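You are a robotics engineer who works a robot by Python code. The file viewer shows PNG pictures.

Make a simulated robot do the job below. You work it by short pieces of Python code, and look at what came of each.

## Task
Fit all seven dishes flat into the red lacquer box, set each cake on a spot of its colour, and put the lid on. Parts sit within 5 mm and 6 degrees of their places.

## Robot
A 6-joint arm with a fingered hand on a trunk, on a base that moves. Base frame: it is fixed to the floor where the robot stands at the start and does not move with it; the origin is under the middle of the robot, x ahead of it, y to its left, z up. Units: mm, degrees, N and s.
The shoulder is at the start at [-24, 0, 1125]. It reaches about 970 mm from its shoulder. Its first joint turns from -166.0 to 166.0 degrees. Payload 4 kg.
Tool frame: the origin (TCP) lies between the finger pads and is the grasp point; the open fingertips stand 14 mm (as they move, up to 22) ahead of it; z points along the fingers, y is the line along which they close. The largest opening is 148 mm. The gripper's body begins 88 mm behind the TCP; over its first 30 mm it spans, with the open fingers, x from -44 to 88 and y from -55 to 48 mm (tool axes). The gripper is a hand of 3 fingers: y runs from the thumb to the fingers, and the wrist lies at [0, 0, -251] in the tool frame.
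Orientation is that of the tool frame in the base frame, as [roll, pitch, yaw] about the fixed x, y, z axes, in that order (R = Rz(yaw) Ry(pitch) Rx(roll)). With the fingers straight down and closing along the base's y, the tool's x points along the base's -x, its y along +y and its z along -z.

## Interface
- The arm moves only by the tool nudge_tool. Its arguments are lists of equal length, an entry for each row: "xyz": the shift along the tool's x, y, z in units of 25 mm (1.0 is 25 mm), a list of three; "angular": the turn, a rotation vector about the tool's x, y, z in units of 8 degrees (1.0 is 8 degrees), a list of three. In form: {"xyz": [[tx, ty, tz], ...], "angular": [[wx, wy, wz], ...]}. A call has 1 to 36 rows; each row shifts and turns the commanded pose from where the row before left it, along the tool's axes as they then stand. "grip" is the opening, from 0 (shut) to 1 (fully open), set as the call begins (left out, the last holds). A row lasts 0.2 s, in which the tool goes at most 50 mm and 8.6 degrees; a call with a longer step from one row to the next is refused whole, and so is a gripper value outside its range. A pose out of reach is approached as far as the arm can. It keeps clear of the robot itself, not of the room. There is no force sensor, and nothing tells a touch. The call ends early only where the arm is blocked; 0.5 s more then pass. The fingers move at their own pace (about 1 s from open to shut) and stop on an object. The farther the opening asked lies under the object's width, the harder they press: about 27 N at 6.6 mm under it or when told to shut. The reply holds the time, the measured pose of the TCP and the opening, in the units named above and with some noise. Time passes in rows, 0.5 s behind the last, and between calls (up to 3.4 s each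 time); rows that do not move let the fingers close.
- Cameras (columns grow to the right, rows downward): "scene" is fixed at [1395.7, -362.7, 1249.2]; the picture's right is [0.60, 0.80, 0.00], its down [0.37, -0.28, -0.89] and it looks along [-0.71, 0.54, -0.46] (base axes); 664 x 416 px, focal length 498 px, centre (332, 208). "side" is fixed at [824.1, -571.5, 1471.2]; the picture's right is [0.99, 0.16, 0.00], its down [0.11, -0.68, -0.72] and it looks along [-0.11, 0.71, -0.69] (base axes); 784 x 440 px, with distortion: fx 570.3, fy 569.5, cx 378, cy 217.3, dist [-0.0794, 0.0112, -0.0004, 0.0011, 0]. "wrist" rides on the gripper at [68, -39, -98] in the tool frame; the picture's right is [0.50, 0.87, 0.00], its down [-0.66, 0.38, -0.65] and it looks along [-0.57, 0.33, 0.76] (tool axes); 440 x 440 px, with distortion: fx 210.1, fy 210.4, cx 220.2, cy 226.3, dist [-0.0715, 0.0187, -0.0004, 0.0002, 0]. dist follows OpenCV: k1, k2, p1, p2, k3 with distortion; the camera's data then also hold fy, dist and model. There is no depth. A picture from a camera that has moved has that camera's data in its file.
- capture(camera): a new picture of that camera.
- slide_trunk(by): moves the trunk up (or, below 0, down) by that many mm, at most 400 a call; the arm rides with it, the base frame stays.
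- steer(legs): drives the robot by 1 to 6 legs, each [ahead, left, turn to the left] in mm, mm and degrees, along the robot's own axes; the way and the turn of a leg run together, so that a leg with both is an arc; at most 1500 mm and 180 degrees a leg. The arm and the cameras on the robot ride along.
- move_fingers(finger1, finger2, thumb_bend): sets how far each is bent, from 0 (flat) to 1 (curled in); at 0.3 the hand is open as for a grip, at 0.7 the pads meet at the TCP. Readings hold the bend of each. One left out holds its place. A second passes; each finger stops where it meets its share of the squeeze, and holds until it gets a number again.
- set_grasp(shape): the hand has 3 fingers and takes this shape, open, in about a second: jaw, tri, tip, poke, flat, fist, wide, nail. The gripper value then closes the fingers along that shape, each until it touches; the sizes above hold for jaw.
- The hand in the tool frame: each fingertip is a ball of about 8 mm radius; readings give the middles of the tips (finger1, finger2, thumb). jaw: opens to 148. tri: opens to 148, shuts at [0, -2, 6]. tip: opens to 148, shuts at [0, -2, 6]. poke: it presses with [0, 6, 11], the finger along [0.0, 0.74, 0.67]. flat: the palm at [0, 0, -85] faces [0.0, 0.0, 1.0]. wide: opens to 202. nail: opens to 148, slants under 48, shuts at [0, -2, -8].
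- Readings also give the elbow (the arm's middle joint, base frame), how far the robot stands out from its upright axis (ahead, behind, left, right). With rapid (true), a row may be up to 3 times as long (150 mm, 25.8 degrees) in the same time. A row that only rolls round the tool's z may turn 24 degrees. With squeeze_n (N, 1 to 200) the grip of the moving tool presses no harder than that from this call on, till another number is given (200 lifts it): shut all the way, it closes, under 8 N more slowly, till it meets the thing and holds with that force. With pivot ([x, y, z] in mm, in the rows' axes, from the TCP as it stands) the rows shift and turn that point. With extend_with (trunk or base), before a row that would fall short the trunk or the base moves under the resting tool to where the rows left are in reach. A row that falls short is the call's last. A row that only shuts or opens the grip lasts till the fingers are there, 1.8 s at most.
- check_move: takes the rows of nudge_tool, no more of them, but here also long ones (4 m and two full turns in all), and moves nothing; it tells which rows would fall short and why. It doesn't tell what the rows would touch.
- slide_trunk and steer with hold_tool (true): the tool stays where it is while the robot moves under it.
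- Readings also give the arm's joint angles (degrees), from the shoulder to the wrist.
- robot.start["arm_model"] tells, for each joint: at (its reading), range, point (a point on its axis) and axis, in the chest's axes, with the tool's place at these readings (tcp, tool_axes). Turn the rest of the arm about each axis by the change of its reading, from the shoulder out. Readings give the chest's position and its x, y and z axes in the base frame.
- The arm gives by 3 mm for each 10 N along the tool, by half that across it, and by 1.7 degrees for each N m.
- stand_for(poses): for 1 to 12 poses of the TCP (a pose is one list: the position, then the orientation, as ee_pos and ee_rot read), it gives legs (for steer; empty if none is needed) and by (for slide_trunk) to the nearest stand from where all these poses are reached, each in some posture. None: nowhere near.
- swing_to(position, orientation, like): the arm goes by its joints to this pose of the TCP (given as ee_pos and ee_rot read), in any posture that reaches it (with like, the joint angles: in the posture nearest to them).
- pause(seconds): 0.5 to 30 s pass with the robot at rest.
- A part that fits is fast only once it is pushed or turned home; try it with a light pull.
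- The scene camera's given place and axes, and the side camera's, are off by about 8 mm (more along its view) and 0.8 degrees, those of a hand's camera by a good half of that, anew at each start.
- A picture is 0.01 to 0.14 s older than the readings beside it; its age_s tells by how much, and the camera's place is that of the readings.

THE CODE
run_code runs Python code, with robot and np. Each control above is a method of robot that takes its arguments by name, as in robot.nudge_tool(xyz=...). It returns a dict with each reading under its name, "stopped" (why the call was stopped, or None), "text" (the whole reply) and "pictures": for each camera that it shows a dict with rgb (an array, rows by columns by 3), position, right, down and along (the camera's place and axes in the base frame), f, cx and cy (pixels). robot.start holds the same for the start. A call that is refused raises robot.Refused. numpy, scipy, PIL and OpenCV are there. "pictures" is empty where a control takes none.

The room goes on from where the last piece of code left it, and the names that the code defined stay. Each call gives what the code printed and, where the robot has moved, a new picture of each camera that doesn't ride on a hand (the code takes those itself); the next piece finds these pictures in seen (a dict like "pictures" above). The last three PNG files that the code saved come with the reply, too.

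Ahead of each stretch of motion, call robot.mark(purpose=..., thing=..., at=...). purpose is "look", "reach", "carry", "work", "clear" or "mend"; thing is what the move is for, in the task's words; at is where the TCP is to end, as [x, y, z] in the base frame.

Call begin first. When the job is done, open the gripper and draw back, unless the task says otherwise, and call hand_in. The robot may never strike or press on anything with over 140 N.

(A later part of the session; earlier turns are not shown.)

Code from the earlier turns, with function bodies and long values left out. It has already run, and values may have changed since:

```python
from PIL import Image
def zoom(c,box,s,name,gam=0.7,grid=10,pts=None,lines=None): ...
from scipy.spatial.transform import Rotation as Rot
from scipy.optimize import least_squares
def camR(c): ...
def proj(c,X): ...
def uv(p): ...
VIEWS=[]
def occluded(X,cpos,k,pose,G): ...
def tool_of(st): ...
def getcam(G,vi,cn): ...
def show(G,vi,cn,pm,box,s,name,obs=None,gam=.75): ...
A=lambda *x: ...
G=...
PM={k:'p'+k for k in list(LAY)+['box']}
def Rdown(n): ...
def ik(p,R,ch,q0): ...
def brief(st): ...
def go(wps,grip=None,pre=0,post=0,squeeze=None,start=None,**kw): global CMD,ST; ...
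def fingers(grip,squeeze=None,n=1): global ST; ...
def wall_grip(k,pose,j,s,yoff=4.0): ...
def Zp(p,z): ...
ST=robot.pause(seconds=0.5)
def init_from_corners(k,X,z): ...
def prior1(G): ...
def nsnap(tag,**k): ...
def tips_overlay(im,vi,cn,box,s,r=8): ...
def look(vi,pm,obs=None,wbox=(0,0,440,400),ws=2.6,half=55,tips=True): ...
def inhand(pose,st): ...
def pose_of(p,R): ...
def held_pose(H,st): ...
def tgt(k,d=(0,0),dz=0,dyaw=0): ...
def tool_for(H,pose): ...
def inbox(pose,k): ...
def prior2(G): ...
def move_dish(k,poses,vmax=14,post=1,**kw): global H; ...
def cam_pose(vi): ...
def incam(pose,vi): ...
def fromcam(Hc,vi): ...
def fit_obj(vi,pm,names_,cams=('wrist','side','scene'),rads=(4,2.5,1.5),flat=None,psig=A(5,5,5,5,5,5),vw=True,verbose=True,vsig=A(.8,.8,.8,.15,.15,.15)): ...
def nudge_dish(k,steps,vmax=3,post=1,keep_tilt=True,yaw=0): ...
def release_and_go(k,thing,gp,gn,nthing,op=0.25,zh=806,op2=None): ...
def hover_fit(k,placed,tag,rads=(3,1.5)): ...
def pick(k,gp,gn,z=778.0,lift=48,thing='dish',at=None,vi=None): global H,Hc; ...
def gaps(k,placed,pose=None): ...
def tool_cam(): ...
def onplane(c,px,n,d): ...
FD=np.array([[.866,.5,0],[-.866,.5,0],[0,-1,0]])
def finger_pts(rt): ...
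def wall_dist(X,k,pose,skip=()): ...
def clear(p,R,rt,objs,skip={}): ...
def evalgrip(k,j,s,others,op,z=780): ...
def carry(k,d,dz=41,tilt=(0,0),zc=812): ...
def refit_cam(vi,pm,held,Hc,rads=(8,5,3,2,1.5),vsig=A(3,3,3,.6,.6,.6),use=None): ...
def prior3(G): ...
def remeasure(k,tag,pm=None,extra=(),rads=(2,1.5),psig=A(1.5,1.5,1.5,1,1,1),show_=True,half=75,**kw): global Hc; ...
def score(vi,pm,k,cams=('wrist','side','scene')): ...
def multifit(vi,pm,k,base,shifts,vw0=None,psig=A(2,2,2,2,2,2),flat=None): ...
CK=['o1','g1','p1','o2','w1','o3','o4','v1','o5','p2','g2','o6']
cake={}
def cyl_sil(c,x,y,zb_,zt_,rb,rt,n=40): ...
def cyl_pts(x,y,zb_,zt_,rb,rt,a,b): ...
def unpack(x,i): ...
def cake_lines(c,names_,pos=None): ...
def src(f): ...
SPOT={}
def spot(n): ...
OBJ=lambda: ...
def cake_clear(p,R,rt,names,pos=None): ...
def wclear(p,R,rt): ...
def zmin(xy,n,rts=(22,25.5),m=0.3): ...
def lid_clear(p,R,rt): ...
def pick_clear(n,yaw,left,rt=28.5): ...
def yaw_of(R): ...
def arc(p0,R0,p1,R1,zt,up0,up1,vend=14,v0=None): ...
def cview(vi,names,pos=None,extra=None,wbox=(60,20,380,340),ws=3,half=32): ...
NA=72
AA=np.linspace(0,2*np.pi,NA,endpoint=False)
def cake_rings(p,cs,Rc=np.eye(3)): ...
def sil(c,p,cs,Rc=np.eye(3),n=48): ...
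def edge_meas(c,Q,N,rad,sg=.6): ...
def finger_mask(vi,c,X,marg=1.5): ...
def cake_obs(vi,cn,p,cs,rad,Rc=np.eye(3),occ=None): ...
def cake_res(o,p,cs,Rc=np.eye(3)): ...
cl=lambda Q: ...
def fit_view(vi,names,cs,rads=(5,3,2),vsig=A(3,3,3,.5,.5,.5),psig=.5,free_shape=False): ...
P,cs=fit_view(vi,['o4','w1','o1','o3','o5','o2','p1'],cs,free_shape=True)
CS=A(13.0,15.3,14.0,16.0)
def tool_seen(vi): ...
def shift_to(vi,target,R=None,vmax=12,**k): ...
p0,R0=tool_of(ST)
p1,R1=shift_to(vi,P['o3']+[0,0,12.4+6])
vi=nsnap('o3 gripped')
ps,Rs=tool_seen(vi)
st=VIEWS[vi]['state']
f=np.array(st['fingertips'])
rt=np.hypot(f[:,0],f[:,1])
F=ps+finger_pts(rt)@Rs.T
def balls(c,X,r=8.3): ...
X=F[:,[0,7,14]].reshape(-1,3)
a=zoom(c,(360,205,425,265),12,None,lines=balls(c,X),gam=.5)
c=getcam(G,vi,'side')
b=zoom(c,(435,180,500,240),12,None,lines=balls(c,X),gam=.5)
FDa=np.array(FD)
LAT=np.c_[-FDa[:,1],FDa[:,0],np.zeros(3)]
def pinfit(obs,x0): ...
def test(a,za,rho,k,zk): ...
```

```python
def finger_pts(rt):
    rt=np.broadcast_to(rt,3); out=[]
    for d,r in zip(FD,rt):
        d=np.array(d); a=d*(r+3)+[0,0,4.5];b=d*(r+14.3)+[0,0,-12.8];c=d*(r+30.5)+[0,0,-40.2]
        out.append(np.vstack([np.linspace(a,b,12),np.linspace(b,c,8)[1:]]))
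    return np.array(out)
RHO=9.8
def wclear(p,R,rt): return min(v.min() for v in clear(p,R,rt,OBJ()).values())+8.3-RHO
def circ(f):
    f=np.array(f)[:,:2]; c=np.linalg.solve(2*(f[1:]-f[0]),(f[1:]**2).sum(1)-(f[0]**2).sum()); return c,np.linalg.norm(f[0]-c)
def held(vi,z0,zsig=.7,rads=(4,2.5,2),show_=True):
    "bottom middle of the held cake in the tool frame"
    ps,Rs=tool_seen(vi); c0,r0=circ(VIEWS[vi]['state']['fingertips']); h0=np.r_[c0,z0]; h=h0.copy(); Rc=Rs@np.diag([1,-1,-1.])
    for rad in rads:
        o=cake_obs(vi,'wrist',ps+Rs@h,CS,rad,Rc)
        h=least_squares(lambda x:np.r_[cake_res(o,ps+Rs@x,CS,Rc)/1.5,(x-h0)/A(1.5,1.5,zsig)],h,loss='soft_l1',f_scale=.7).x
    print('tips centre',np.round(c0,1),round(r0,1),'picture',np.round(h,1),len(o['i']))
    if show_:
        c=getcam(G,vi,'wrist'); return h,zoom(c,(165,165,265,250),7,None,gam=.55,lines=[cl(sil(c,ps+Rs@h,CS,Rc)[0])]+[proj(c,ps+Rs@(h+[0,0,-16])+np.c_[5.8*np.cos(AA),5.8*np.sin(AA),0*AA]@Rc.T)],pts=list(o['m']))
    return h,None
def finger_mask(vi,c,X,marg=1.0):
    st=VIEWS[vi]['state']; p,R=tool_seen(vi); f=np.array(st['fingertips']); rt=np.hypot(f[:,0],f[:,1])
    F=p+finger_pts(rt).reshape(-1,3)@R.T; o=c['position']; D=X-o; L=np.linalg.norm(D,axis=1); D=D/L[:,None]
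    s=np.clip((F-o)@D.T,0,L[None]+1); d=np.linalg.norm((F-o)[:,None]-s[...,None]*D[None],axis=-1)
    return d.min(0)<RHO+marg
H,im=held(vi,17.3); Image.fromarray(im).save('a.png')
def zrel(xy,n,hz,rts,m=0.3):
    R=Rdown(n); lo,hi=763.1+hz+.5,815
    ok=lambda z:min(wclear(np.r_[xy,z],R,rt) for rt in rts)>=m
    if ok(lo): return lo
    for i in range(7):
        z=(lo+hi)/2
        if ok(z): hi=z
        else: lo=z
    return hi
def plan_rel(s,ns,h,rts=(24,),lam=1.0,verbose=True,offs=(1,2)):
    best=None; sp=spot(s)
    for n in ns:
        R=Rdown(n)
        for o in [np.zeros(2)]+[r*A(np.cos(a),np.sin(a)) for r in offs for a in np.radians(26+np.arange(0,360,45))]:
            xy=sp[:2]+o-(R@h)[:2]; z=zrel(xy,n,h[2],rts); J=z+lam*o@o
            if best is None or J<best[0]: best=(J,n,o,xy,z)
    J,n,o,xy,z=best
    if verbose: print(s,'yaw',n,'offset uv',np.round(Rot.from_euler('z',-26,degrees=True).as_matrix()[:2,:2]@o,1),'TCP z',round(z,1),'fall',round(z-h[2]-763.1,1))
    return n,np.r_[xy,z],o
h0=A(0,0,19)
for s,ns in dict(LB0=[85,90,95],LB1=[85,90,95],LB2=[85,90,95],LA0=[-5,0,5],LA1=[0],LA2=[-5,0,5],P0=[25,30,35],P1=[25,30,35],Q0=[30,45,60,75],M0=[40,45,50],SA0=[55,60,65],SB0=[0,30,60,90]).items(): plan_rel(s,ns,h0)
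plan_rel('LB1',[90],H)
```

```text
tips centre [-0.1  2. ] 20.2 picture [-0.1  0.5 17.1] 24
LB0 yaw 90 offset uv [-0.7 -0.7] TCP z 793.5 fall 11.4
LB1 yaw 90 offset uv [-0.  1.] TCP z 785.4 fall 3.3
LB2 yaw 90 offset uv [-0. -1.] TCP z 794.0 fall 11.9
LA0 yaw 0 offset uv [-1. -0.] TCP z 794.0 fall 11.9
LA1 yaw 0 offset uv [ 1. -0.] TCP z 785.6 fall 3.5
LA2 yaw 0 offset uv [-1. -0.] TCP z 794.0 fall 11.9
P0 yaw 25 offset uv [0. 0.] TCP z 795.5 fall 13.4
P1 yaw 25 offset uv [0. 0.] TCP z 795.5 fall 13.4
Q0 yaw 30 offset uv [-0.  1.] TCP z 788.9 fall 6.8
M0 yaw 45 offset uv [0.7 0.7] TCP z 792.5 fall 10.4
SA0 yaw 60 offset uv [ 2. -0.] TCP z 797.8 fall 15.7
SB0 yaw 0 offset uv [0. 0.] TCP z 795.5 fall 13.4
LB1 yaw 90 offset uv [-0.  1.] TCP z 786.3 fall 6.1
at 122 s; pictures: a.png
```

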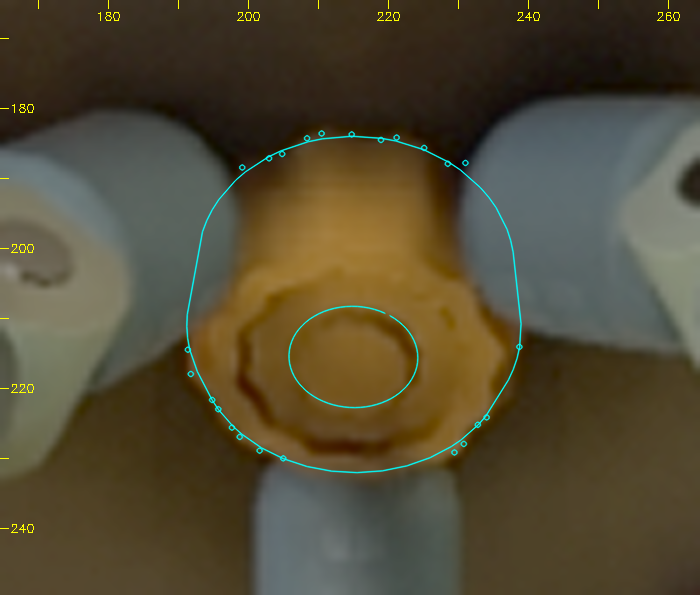

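```python
SP='LB1'; n,pr,off=plan_rel(SP,[90],H); R1=Rdown(n)
robot.mark(purpose='carry',thing='orange cake',at=pr.tolist())
p0,R0=tool_of(ST)
go(arc(p0,R0,Zp(pr,802),R1,826,796,810),start=(p0,R0))
def spot_lines(c,names=None):
    return [proj(c,spot(s)+np.c_[G['rs'][0]*np.cos(np.r_[AA,0]),G['rs'][0]*np.sin(np.r_[AA,0]),np.zeros(NA+1)]) for s in (names or SPOT)]
def box_view(tag,hz,use=None):
    vi=nsnap(tag); refit_cam(vi,PM,None,None,rads=(5,3,2,1.5),use=use); ps,Rs=tool_seen(vi)
    print('seen-read',np.round(ps-tool_of(VIEWS[vi]['state'])[0],1),'opening',VIEWS[vi]['state']['opening'])
    h,im=held(vi,hz); a=show(G,vi,'wrist',PM,(0,0,440,400),2.4,None); 
    b=np.zeros((a.shape[0],im.shape[1],3),np.uint8); b[:im.shape[0]]=im
    Image.fromarray(np.hstack([a,b])).save('a.png'); return vi,h
vi,H=box_view('o3 over LB1',H[2])
ps,Rs=tool_seen(vi); print('cake - spot',np.round(ps+Rs@H-spot(SP),1))
```

```text
LB1 yaw 90 offset uv [-0.  1.] TCP z 786.3 fall 6.1
t 123.9 stopped None pos [680.5, 45.3, 801.9] uv [ 631.49 -257.6 ] rot [179.6, 0.0, -154.2] open 23.7 q [13.4, 16.4, 0.0, 125.6, 6.0, 27.8, -108.4]
   tips [[18.3, 10.4, 6.5], [-19.1, 10.6, 6.1], [0.2, -18.2, 5.9]] [0.63, 0.63, 0.64] chest [266.8, -57.9, 1030.2]
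   rows 9 err [ 0.29  1.11 -0.1 ] [ 0.36  0.17 -0.2 ]
vw [-0.7   0.46 -0.23  0.04  0.08  0.1 ] [('LB', 280, 0.19), ('LA', 195, 0.15), ('SA', 202, 0.53), ('SB', 196, 0.54), ('Q', 260, 0.21), ('P', 125, 0.33), ('box', 241, 0.16)]
seen-read [ 0.5 -0.2  0.4] opening 23.7
tips centre [-0.4  2.2] 20.4 picture [ 0.8  0.6 17.3] 31
cake - spot [-0.6  1.5 21.9]
at 124 s; pictures: scene, side, a.png
```

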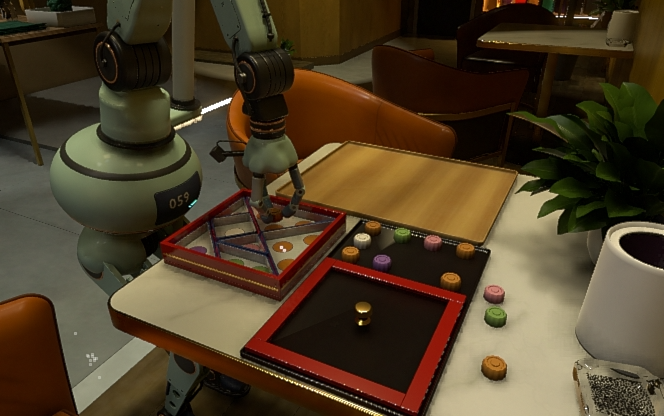

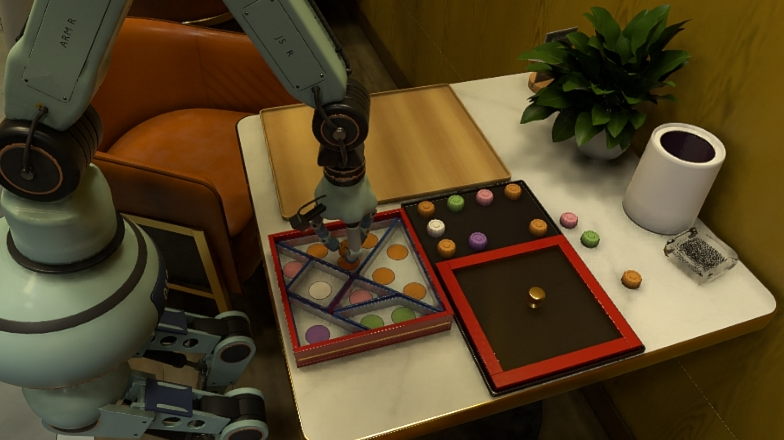

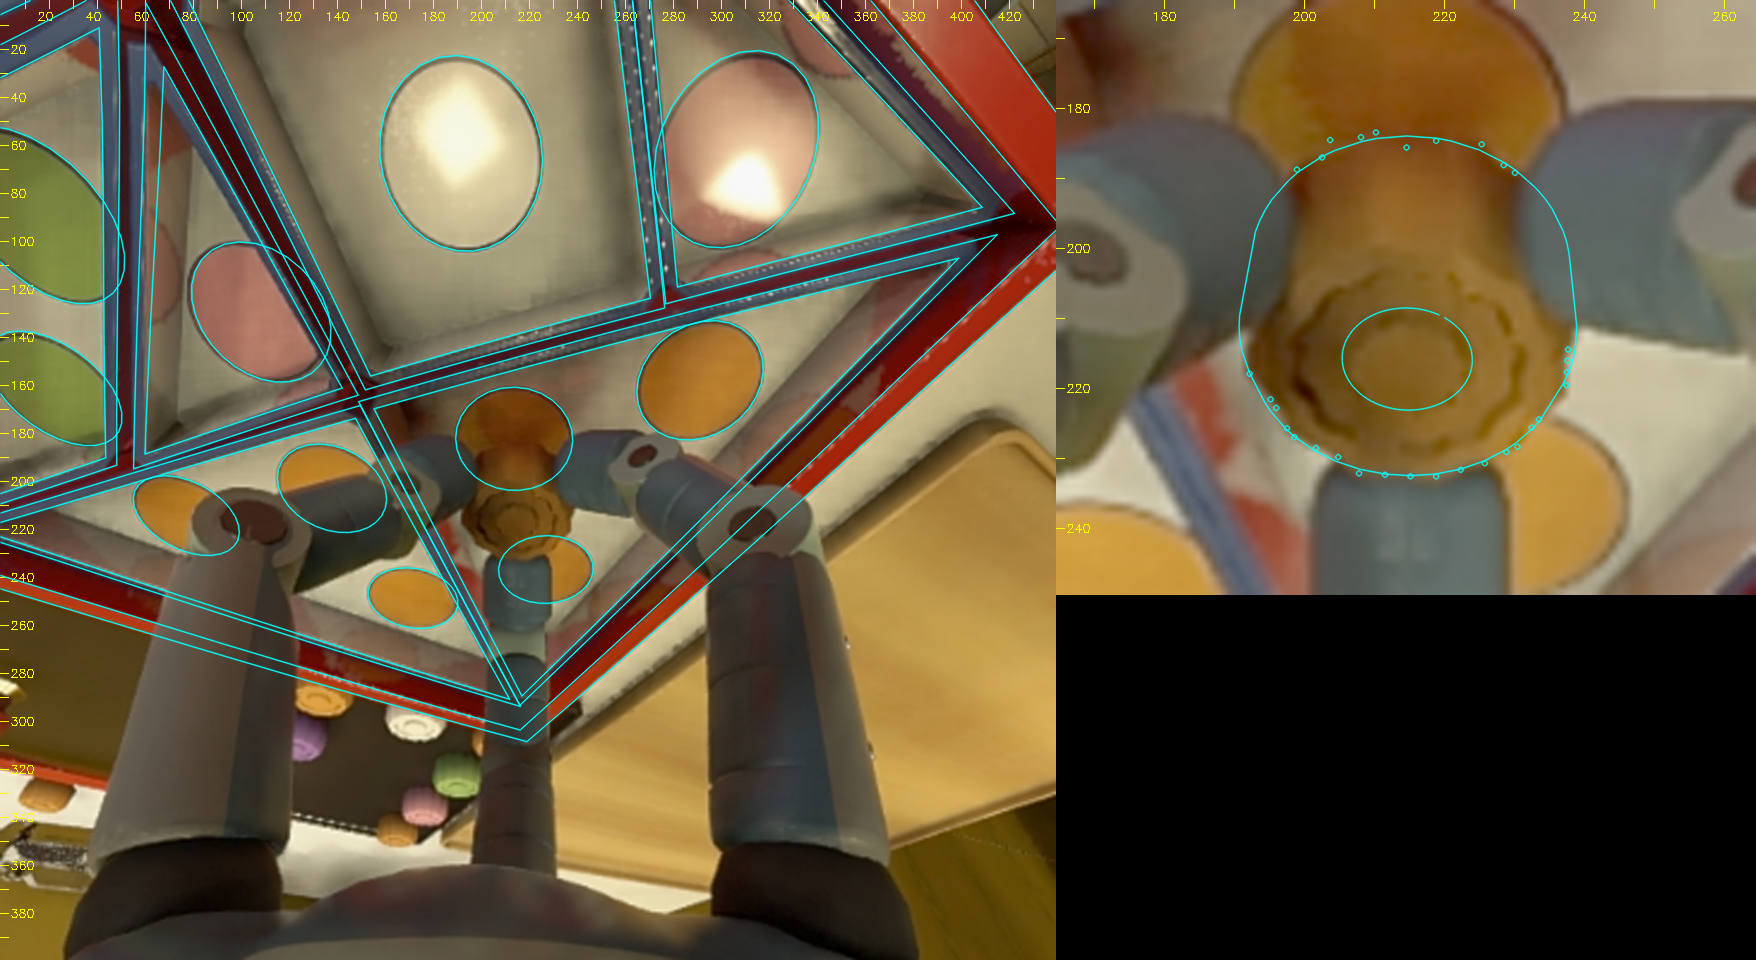

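```python
zb=G['zb'][0]
fit_obj(vi,PM,['SA','SB','Q'],cams=('wrist',),rads=(2.5,1.5,1.2),flat={'SA':zb,'SB':zb,'Q':zb},psig=A(2,2,2,2,2,2))
for k in('SA','SB','Q'): print(k,np.round(inbox(G['p'+k],k),1))
def cake_clear(p,R,rt,names,pos=None):
    X=(p+finger_pts(rt)@R.T).reshape(-1,3); best=99
    for n in names:
        c=(pos or cake)[n]; d=np.hypot(np.maximum(np.linalg.norm(X[:,:2]-c[:2],axis=1)-14.8,0),np.maximum(X[:,2]-c[2]-15.5,0)).min()-RHO
        best=min(best,d)
    return best
HZ=18.5
def pick_clear(n,yaw,left,rt=26.5):
    p=cake[n]+[0,0,HZ];R=Rdown(yaw)
    return min(cake_clear(p,R,rt,[m for m in left if m!=n]),clear(p,R,rt,{'box':G['pbox']})['box'].min()+8.3-RHO,lid_clear(p,R,rt)+8.3-RHO)
left=[n for n in CK if n!='o3']
print('yaw ',np.arange(0,120,10))
for seq in (['o1','w1','o4','v1','g1','p1'],['p1','g1','o1','w1','v1','o4']):
    l=list(left)
    for n in seq:
        print(n,np.round([pick_clear(n,y,l) for y in range(0,120,10)]).astype(int)); l.remove(n)
    print()
```

```text
SA [595.72  12.63 760.95 -64.23   0.    -0.01] sd [0.07 0.08 0.03 0.13 0.03 0.03] [('wr', 209, 0.18)]
SB [713.39 -27.17 760.96 -63.56  -0.    -0.  ] sd [0.11 0.07 0.03 0.14 0.03 0.03] [('wr', 181, 0.46)]
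Q [647.8  -22.21 760.94 -64.46   0.     0.  ] sd [0.08 0.07 0.03 0.15 0.03 0.03] [('wr', 258, 0.22)]
vw [-0.29  0.49 -0.16  0.06 -0.05  0.1 ] [('LB', 275, 0.16), ('LA', 177, 0.16), ('SA', 209, 0.18), ('SB', 181, 0.46), ('Q', 258, 0.22), ('P', 125, 0.25), ('box', 242, 0.17)]
SA [-2.  -1.2  0.  -0.1  0.  -0. ]
SB [-2.   0.   0.   0.6 -0.  -0. ]
Q [-2.9 -1.8 -0.  -0.3  0.   0. ]
yaw  [  0  10  20  30  40  50  60  70  80  90 100 110]
o1 [ 4 -1 -2  1  5  2  1 -1 -4 -5 -4 -1]
w1 [-5 -4 -2  1  5  8  3 -2 -5 -6 -5 -4]
o4 [-6 -4 -2  1  0 -3 -6 -8 -8 -8 -8 -8]
v1 [-6 -3  0  4  0 -3 -6 -7 -8 -8 -8 -7]
g1 [25 20 14  9  5  2  1  2  5  9 15 20]
p1 [26 20 15  9  5  2  1  2  5  9 15 20]

p1 [1 2 5 9 5 2 1 2 5 9 5 2]
g1 [ 1  2  5 10 15 18 21 20 15  9  5  2]
o1 [ 4 -1 -2  1  5  9  4 -1 -4 -5 -4 -1]
w1 [-5 -4 -2  1  5  8  3 -2 -5 -6 -5 -4]
v1 [-6 -3  0  4  0 -3 -6 -7 -8 -8 -8 -7]
o4 [-6 -4 -2  1  0 -3 -6 -8 -8 -8 -8 -8]
at 124 s; pictures: none, as the robot has not moved
```

```python
def lower(vi,SP,H,ns,extra=0.0):
    n,pr,off=plan_rel(SP,ns,H); p1,R1=shift_to(vi,pr+[0,0,extra],Rdown(n)); p0,R0=tool_of(ST)
    mid=Zp(p1,max(p1[2]+.5*(p0[2]-p1[2]),p1[2]))
    go([(mid,R1,9),(p1,R1,7)],start=(p0,R0)); return pr
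def check_low(SP,H):
    vi=nsnap('low '+SP); refit_cam(vi,PM,None,None,rads=(4,2.5,1.5)); ps,Rs=tool_seen(vi)
    d=ps+Rs@H-spot(SP); print('cake - spot',np.round(d,1),'clear held',round(wclear(ps,Rs,20.5),1),'open',round(wclear(ps,Rs,24),1)); return vi,d
PLACED={}
def measure_placed(vi,name,SP,p=None,verbose=True):
    p=spot(SP) if p is None else p; p0=p.copy(); k=SPOT[SP][0]
    occ=lambda X,c:np.any([occluded(X,c['position'],q,G[PM[q]],G) for q in PM],0)
    for rad in(5,3,2):
        o=cake_obs(vi,'wrist',p,CS,rad,occ=occ)
        p=np.r_[least_squares(lambda x:np.r_[cake_res(o,np.r_[x,p0[2]],CS)/1.5,(x-p0[:2])/6],p[:2],loss='soft_l1',f_scale=.7).x,p0[2]]
    PLACED[name]=(SP,p); d=p-spot(SP); print(name,'on',SP,'off',np.round(d[:2],1),round(np.linalg.norm(d[:2]),1),len(o['i']))
    c=getcam(G,vi,'wrist'); q=proj(c,p+[0,0,8]).astype(int); b=(max(q[0]-50,0),max(q[1]-50,0),q[0]+50,q[1]+50)
    return zoom(c,b,7,None,gam=.6,lines=[cl(sil(c,p,CS)[0]),proj(c,p+[0,0,16]+np.c_[5.8*np.cos(AA),5.8*np.sin(AA),0*AA])]+spot_lines(c,[SP]))
lower(vi,SP,H,[90])
vi,d=check_low(SP,H)
if np.linalg.norm(d[:2])<2.8:
    robot.mark(purpose='clear',thing='orange cake',at=Zp(tool_of(ST)[0],826).tolist())
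    fingers(32/148)
    vi=nsnap('o3 released'); refit_cam(vi,PM,None,None,rads=(4,2.5,1.5))
    Image.fromarray(measure_placed(vi,'o3',SP)).save('a.png')
```

```text
LB1 yaw 90 offset uv [-0.7  0.7] TCP z 787.0 fall 6.6
t 124.9 stopped None pos [680.3, 44.9, 787.4] uv [ 631.13 -257.87] rot [-179.8, 0.3, -153.7] open 23.7 q [13.1, 18.1, 0.0, 126.0, 5.4, 25.2, -108.2]
   tips [[18.3, 10.4, 6.5], [-19.1, 10.6, 6.1], [0.2, -18.2, 5.9]] [0.63, 0.63, 0.64] chest [266.9, -57.9, 1030.2]
   rows 3 err [0.19 0.79 0.73] [-0.08 -0.3   0.19]
vw [ 1.04  0.02 -0.23  0.08 -0.04  0.05] [('LB', 298, 0.15), ('LA', 194, 0.15), ('SA', 230, 0.14), ('SB', 189, 0.46), ('Q', 280, 0.23), ('P', 93, 0.26), ('box', 211, 0.18)]
cake - spot [-2.   1.5  7.1] clear held 3.8 open 1.6
t 125.9 stopped None pos [680.2, 44.9, 787.5] uv [ 631.04 -257.82] rot [-179.8, 0.3, -153.7] open 30.0 q [13.1, 18.1, 0.0, 126.0, 5.4, 25.2, -108.2]
   tips [[21.7, 12.1, 5.8], [-20.7, 11.9, 5.9], [0.1, -24.0, 5.9]] [0.61, 0.61, 0.62] chest [266.8, -57.9, 1030.2]
vw [ 1.04 -0.08 -0.32  0.07 -0.03  0.06] [('LB', 300, 0.15), ('LA', 194, 0.16), ('SA', 231, 0.15), ('SB', 188, 0.46), ('Q', 273, 0.23), ('P', 91, 0.19), ('box', 213, 0.19)]
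o3 on LB1 off [-0.7  1.4] 1.6 42
at 126 s; pictures: scene, side, a.png
```

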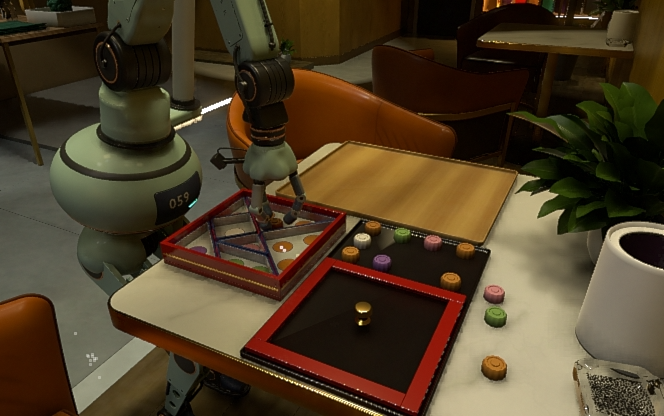

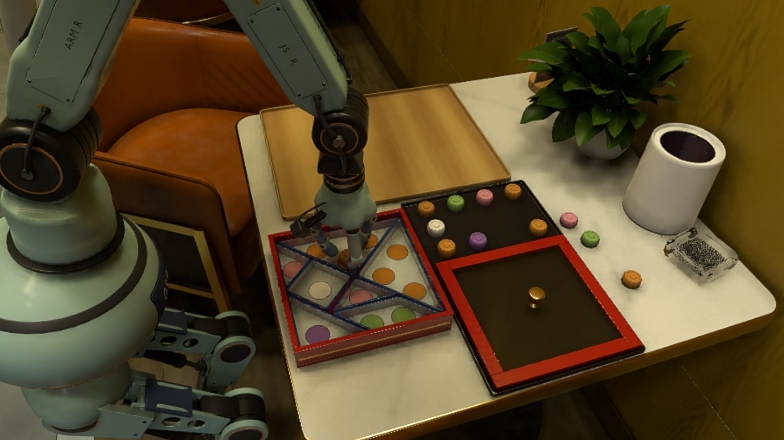

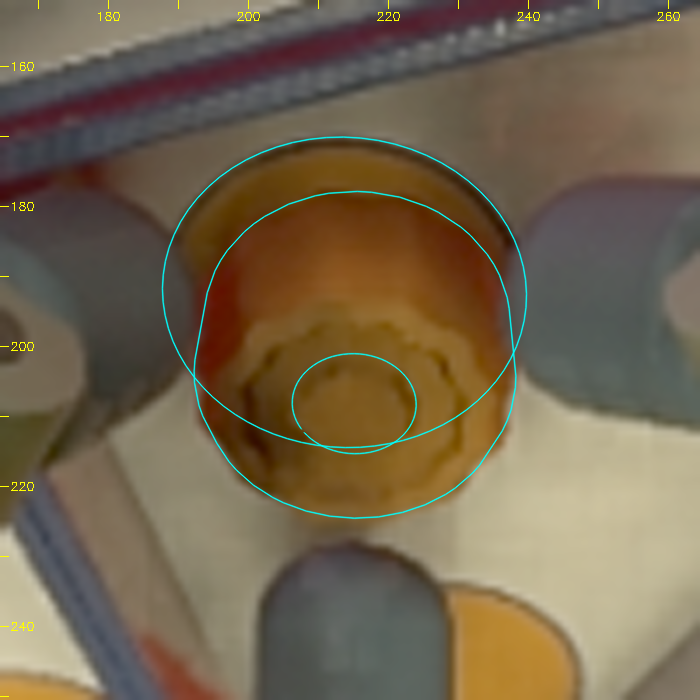

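```python
LEFT=[n for n in CK if n!='o3']
COL=dict(o='orange',g='green',p='pink',w='white',v='purple')
def visible(vi,names):
    c=getcam(G,vi,'wrist'); out=[]
    for n in names:
        q=(cake[n]-c['position'])@camR(c)
        if q[2]<40 or np.linalg.norm(q)>260: continue
        o=cake_obs(vi,'wrist',cake[n],CS,4,occ=lambda X,c:occluded(X,c['position'],'box',G['pbox'],G))
        if len(o['i'])>=26: out.append(n)
    return out
def pick_view(n):
    vi=nsnap(n+' hover'); names=visible(vi,LEFT)
    if n not in names: names.append(n)
    P,_=fit_view(vi,names,CS,vsig=A(1.5,1.5,1.5,.25,.25,.25),psig=.8); ps,Rs=tool_seen(vi)
    o=cake_obs(vi,'wrist',P[n],CS,3); r=np.abs(cake_res(o,P[n],CS))
    print(n,'used',names,'vw',np.round(G['vw%d'%vi],2),'moved',np.round(P[n]-cake[n],1)[:2],'pts',len(r),'res',np.round(np.median(r),2),'in tool',np.round(Rs.T@(P[n]-ps),1))
    c=getcam(G,vi,'wrist'); im=zoom(c,(60,40,380,330),3,None,gam=.6,lines=[cl(sil(c,P[m],CS)[0]) for m in names],pts=[proj(c,P[m]+[0,0,16]) for m in names])
    Image.fromarray(im).save('b.png')
    return vi,P[n],(len(r)>25 and np.median(r)<.7 and np.linalg.norm(P[n]-cake[n])<2.5)
def reach(n,yaw,R1=None,up0=812,zt=826,hov=38):
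    R1=Rdown(yaw) if R1 is None else R1; tp=cake[n]+[0,0,HZ]
    robot.mark(purpose='reach',thing=COL[n[0]]+' cake',at=tp.tolist())
    p0,R0=tool_of(ST)
    go(arc(p0,R0,Zp(tp,cake[n][2]+hov),R1,zt,up0,max(808,cake[n][2]+hov+8)),start=(p0,R0))
    return pick_view(n)
CUR='p1'; vi,pc,ok=reach(CUR,90); print(ok)
```

```text
t 128.6 stopped None pos [897.2, 239.6, 794.1] uv [ 911.43 -177.96] rot [-179.8, -0.4, -154.2] open 30.0 q [0.7, 50.2, 0.0, 56.9, -0.1, 62.4, -90.5]
   tips [[20.3, 12.2, 7.5], [-20.7, 11.9, 5.9], [0.1, -24.0, 5.9]] [0.61, 0.61, 0.62] chest [266.8, -57.9, 1030.2]
   rows 11 err [-1.63 -1.12 -0.94] [-0.35  0.27 -0.2 ]
p1 used ['g1', 'p1', 'o2', 'o5'] vw [ 0.75  1.69 -0.95  0.04  0.06  0.03] moved [ 0.2 -0.2] pts 42 res 0.37 in tool [-2.3 -1.  38.8]
True
at 129 s; pictures: scene, side, b.png
```

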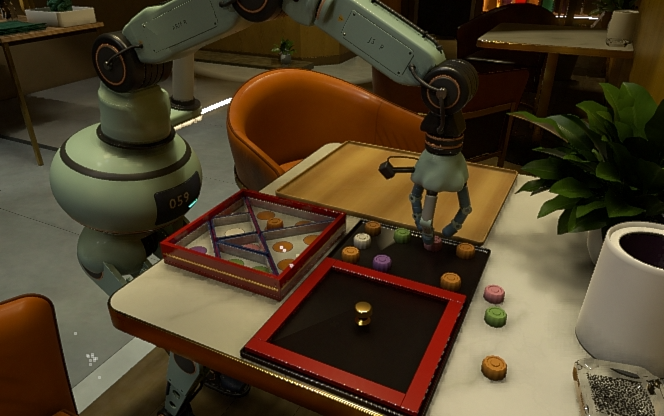

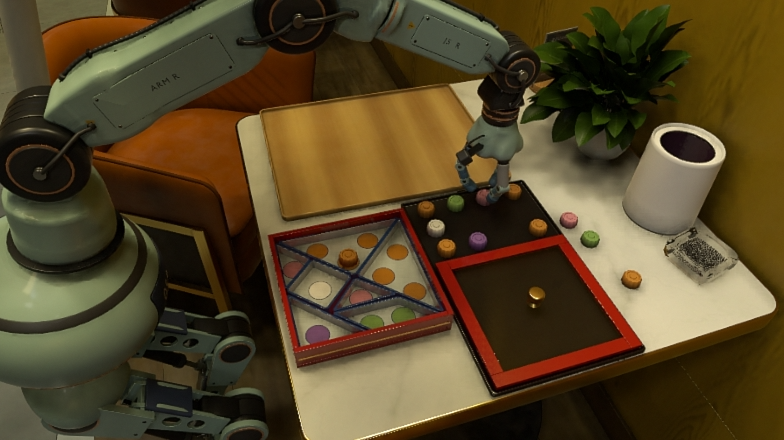

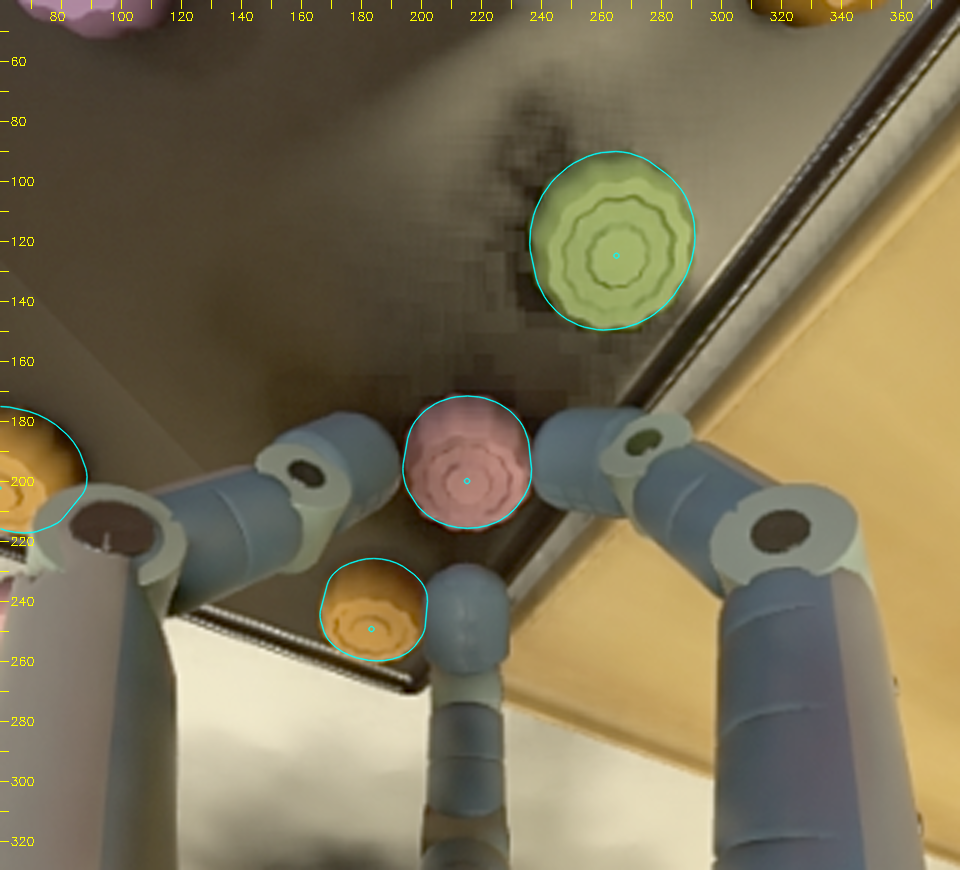

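```python
HZ=19.0
def pick(vi,n,pc,pre=39,R=None,hz=None):
    hz=HZ if hz is None else hz
    p0,R0=tool_of(ST); ps,Rs=tool_seen(vi)
    p1,_=shift_to(vi,pc+[0,0,hz]-Rs@A(0,.4,0)); mid=Zp(p1,p0[2]-5)
    go([(mid,R0,7),(p1,R0,9)],grip=pre/148,start=(p0,R0))
    fingers(0.0,squeeze=5)
    v=nsnap(n+' gripped'); names=[m for m in visible(v,LEFT) if m!=n]
    if names: fit_view(v,names,CS,vsig=A(1,1,1,.2,.2,.2),psig=.8)
    ps,Rs=tool_seen(v); hz=(Rs.T@(pc-ps))[2]; h,im=held(v,hz); Image.fromarray(im).save('c.png')
    op=VIEWS[v]['state']['opening']; print('hz',round(hz,1),'opening',op)
    return h,(21<op<27 and np.linalg.norm(h[:2])<3.5)
def carry(n,SP,ns,H,hov=None,zt=828,up0=None):
    yaw,pr,off=plan_rel(SP,ns,H); R1=Rdown(yaw)
    robot.mark(purpose='carry',thing=COL[n[0]]+' cake',at=pr.tolist())
    p0,R0=tool_of(ST); hov=max(pr[2]+14,803) if hov is None else hov
    go(arc(p0,R0,Zp(pr,hov),R1,zt,up0 or p0[2]+24,hov+7),start=(p0,R0)); LEFT.remove(n)
    vi,h=box_view(n+' over '+SP,H[2]); h=(h+H)/2
    ps,Rs=tool_seen(vi); print('cake - spot',np.round(ps+Rs@h-spot(SP),1)); return vi,h,yaw
H,ok=pick(vi,CUR,pc)
if ok:
    SP='SA0'; vi,H,yaw=carry(CUR,SP,[55,60,65],H)
```

```text
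t 129.6 stopped None pos [900.2, 240.3, 774.2] uv [ 914.43 -178.64] rot [-179.8, -0.4, -154.2] open 36.9 q [0.7, 52.3, 0.0, 56.1, 0.0, 61.1, -90.6]
   tips [[24.4, 14.2, 6.6], [-23.9, 13.9, 6.2], [0.0, -28.4, 5.6]] [0.59, 0.6, 0.6] chest [266.9, -57.9, 1030.2]
   rows 4 err [ 0.56  1.16 -0.08] [0. 0. 0.]
t 130.9 stopped None pos [900.1, 240.2, 774.4] uv [ 914.3  -178.69] rot [-179.8, -0.3, -154.2] open 24.2 q [0.7, 52.2, 0.0, 56.2, -0.1, 61.1, -90.6]
   tips [[17.5, 10.3, 5.8], [-17.9, 10.2, 6.5], [-0.1, -20.1, 5.4]] [0.63, 0.63, 0.63] chest [266.8, -57.9, 1030.2]
tips centre [-0.2  0.2] 20.3 picture [-0.1 -0.4 16.3] 29
hz 17.5 opening 24.2
SA0 yaw 60 offset uv [ 2. -0.] TCP z 796.9 fall 17.5
t 133.9 stopped None pos [597.8, 11.6, 811.0] uv [ 542.38 -251.63] rot [179.8, 0.0, 176.0] open 24.0 q [16.2, 7.1, 0.0, 141.2, 8.8, 21.5, -84.4]
   tips [[17.2, 9.5, 5.6], [-17.9, 10.2, 6.5], [-0.1, -20.1, 5.4]] [0.63, 0.63, 0.64] chest [267.0, -57.8, 1030.2]
   rows 13 err [ 0.35 -2.39  0.08] [ 0.2  -0.01  0.  ]
vw [-1.04  0.04 -0.63 -0.03  0.02  0.04] [('LB', 122, 0.22), ('LA', 80, 0.32), ('M', 132, 0.15), ('SA', 48, 0.42), ('Q', 57, 0.23), ('P', 14, 0.68), ('box', 349, 0.16)]
seen-read [ 0.1 -1.   0.5] opening 24.0
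tips centre [-0.5  0. ] 20.1 picture [-0.2  1.6 16.5] 28
cake - spot [ 2.4 -1.5 32. ]
at 134 s; pictures: scene, side, c.png, a.png
```

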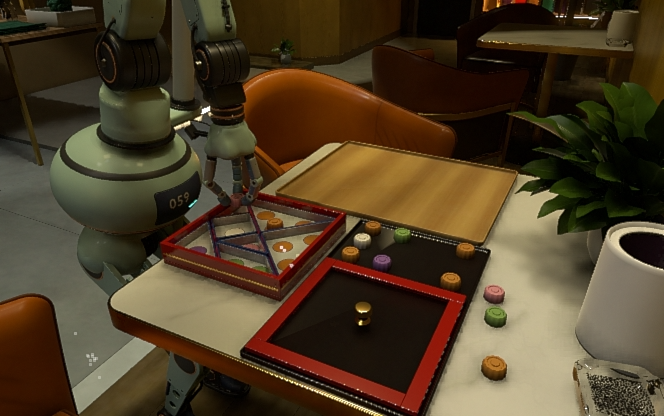

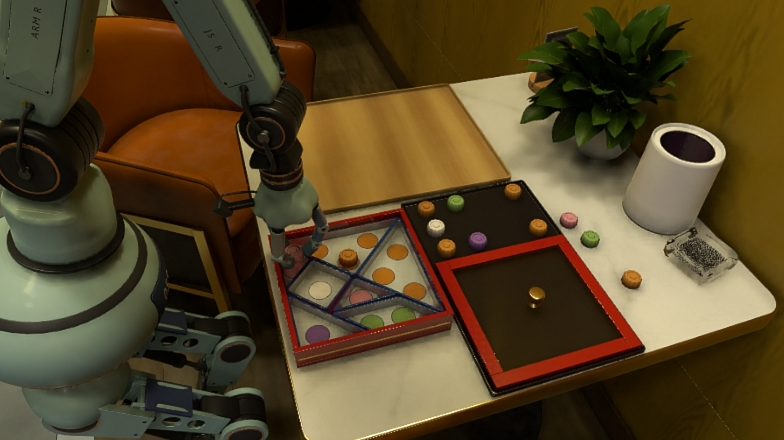

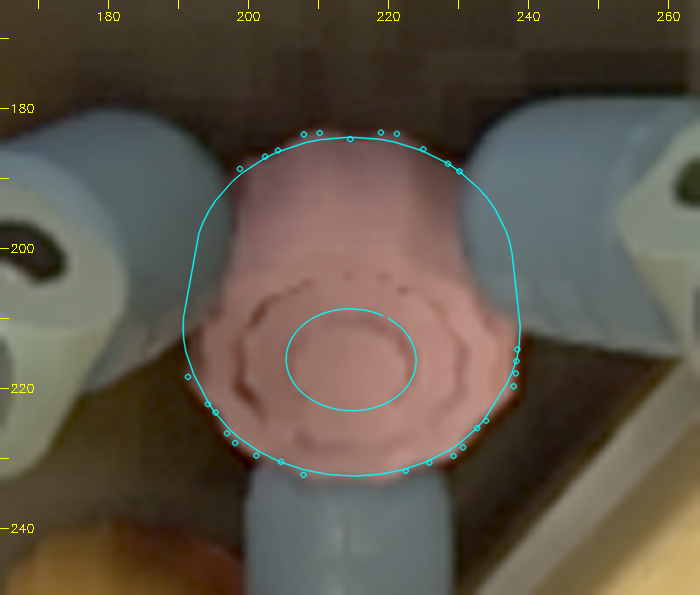

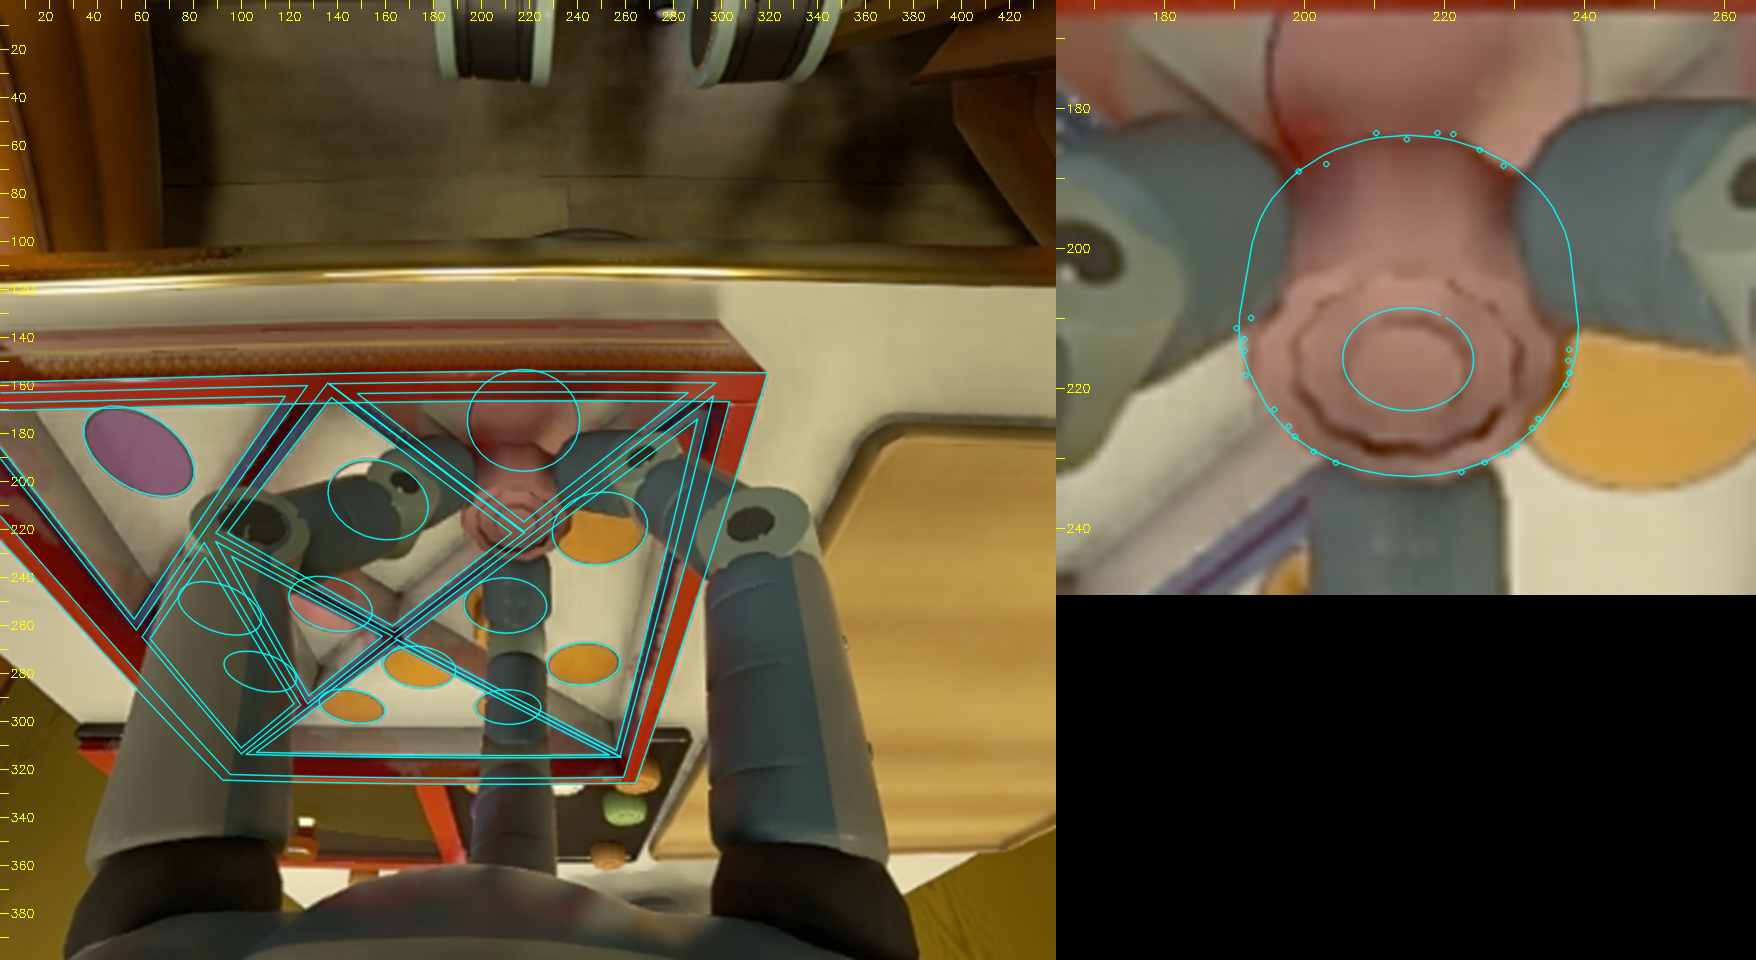

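```python
Ts=[];Rs_=[]
for i in range(len(VIEWS)):
    if 'wrist' not in VIEWS[i]: continue
    key='vw%d'%i; vw=G.get(key,np.zeros(6)).copy(); G[key]=np.zeros(6); pc_,Rc_=cam_pose(i); G[key]=vw
    p,R=tool_of(VIEWS[i]['state']); Ts.append(Rc_.T@(p-pc_)); Rs_.append(Rc_.T@R)
Ts=np.array(Ts); print(Ts.mean(0),Ts.std(0),Ts[-6:]); TC=np.median(Ts,0); RC=Rot.from_matrix(np.array(Rs_)).mean().as_matrix()
print(np.degrees((Rot.from_matrix(np.array(Rs_))*Rot.from_matrix(RC).inv()).as_rotvec()).std(0))
def tool_seen(vi):
    pc_,Rc_=cam_pose(vi); return pc_+Rc_@TC,Rc_@RC
for v in (vi-1,vi): held(v,17,show_=False)
ps,Rs=tool_seen(vi); print(ps,tool_of(VIEWS[vi]['state'])[0])
H,_=held(vi,17,show_=False); print('cake - spot',np.round(ps+Rs@H-spot(SP),1))
plan_rel(SP,[55,60,65],H,rts=(23.5,))
```

```text
[ -3.95  -5.84 130.88] [0.82 0.8  0.89] [[ -4.34  -5.21 130.35]
 [ -2.92  -6.4  130.87]
 [ -2.91  -6.47 130.95]
 [ -1.58  -4.51 129.46]
 [ -3.01  -6.06 131.07]
 [ -4.68  -6.75 129.36]]
[0.06 0.07 0.07]
tips centre [-0.2  0.2] 20.3 picture [ 0.5  0.5 16.3] 29
tips centre [-0.5  0. ] 20.1 picture [ 0.1  0.9 17. ] 29
[599.16  11.72 810.94] [597.8  11.6 811. ]
tips centre [-0.5  0. ] 20.1 picture [ 0.1  0.9 17. ] 29
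cake - spot [ 3.4  0.1 30.8]
SA0 yaw 60 offset uv [ 1. -0.] TCP z 800.8 fall 20.6
at 134 s; pictures: none, as the robot has not moved
```

```python
def duv(u,v,z=0): return Rot.from_euler('z',26,degrees=True).apply([u,v,z])
def lower_to(vi,pr,yaw):
    p1,R1=shift_to(vi,pr,Rdown(yaw)); p0,R0=tool_of(VIEWS[vi]['state'])
    go([(Zp(p1,p1[2]+.5*(p0[2]-p1[2])),R1,9),(p1,R1,7)],start=(p0,R0))
def release(n,SP,op=31.5):
    robot.mark(purpose='clear',thing=COL[n[0]]+' cake',at=Zp(tool_of(ST)[0],812).tolist())
    fingers(op/148)
    vi=nsnap(n+' released'); refit_cam(vi,PM,None,None,rads=(4,2.5,1.5))
    Image.fromarray(measure_placed(vi,n,SP)).save('a.png'); return vi
pr=Zp(spot(SP)+duv(1.8,-.6),797.3); print(wclear(pr,Rdown(60),20.3),wclear(pr,Rdown(60),23.5))
lower_to(vi,pr,60)
vi,d=check_low(SP,H); print(np.round(Rot.from_euler('z',-26,degrees=True).apply(d),1))
```

```text
1.9000000000000004 0.3000000000000007
t 134.8 stopped None pos [598.4, 13.7, 798.0] uv [ 543.84 -250.01] rot [-179.9, -0.4, 175.8] open 24.0 q [15.4, 9.6, 0.0, 141.2, 8.2, 19.4, -82.7]
   tips [[18.3, 10.5, 6.1], [-17.9, 10.2, 6.5], [-0.1, -20.1, 5.4]] [0.63, 0.63, 0.64] chest [267.0, -57.9, 1030.2]
   rows 3 err [2.12 0.89 0.64] [ 0.02  0.45 -0.05]
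vw [ 0.45 -0.28  0.19 -0.08 -0.03 -0.03] [('LB', 118, 0.2), ('LA', 77, 0.1), ('M', 127, 0.13), ('SA', 35, 0.53), ('Q', 77, 0.15), ('P', 27, 0.32), ('box', 330, 0.19)]
cake - spot [ 2.4  1.6 17. ] clear held 1.7 open 0.7
[ 2.8  0.4 17. ]
at 135 s; pictures: scene, side
```

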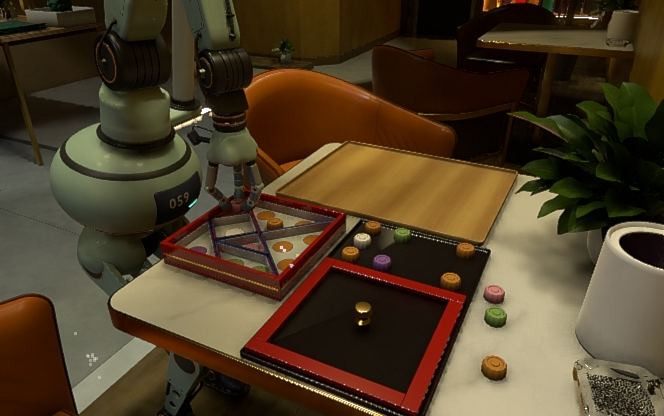

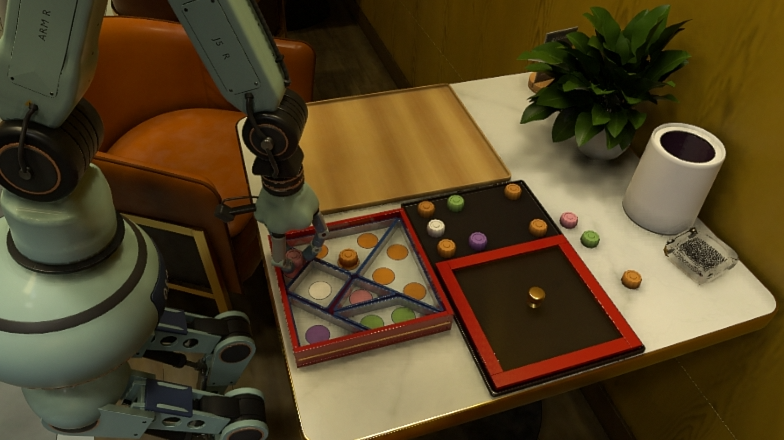

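```python
vi=release(CUR,SP,31)
```

```text
t 135.8 stopped None pos [598.1, 13.6, 798.2] uv [ 543.53 -249.97] rot [-179.9, -0.4, 175.8] open 29.2 q [15.4, 9.6, 0.0, 141.2, 8.2, 19.4, -82.7]
   tips [[20.6, 12.3, 7.6], [-20.6, 11.7, 5.6], [0.4, -22.8, 7.0]] [0.62, 0.61, 0.62] chest [266.8, -57.9, 1030.2]
vw [ 0.32 -0.19  0.16 -0.07  0.   -0.02] [('LB', 131, 0.22), ('LA', 82, 0.25), ('M', 117, 0.16), ('SA', 37, 0.65), ('Q', 90, 0.14), ('P', 8, 0.51), ('box', 322, 0.17)]
p1 on SA0 off [2.6 2.1] 3.4 26
at 136 s; pictures: scene, side, a.png
```

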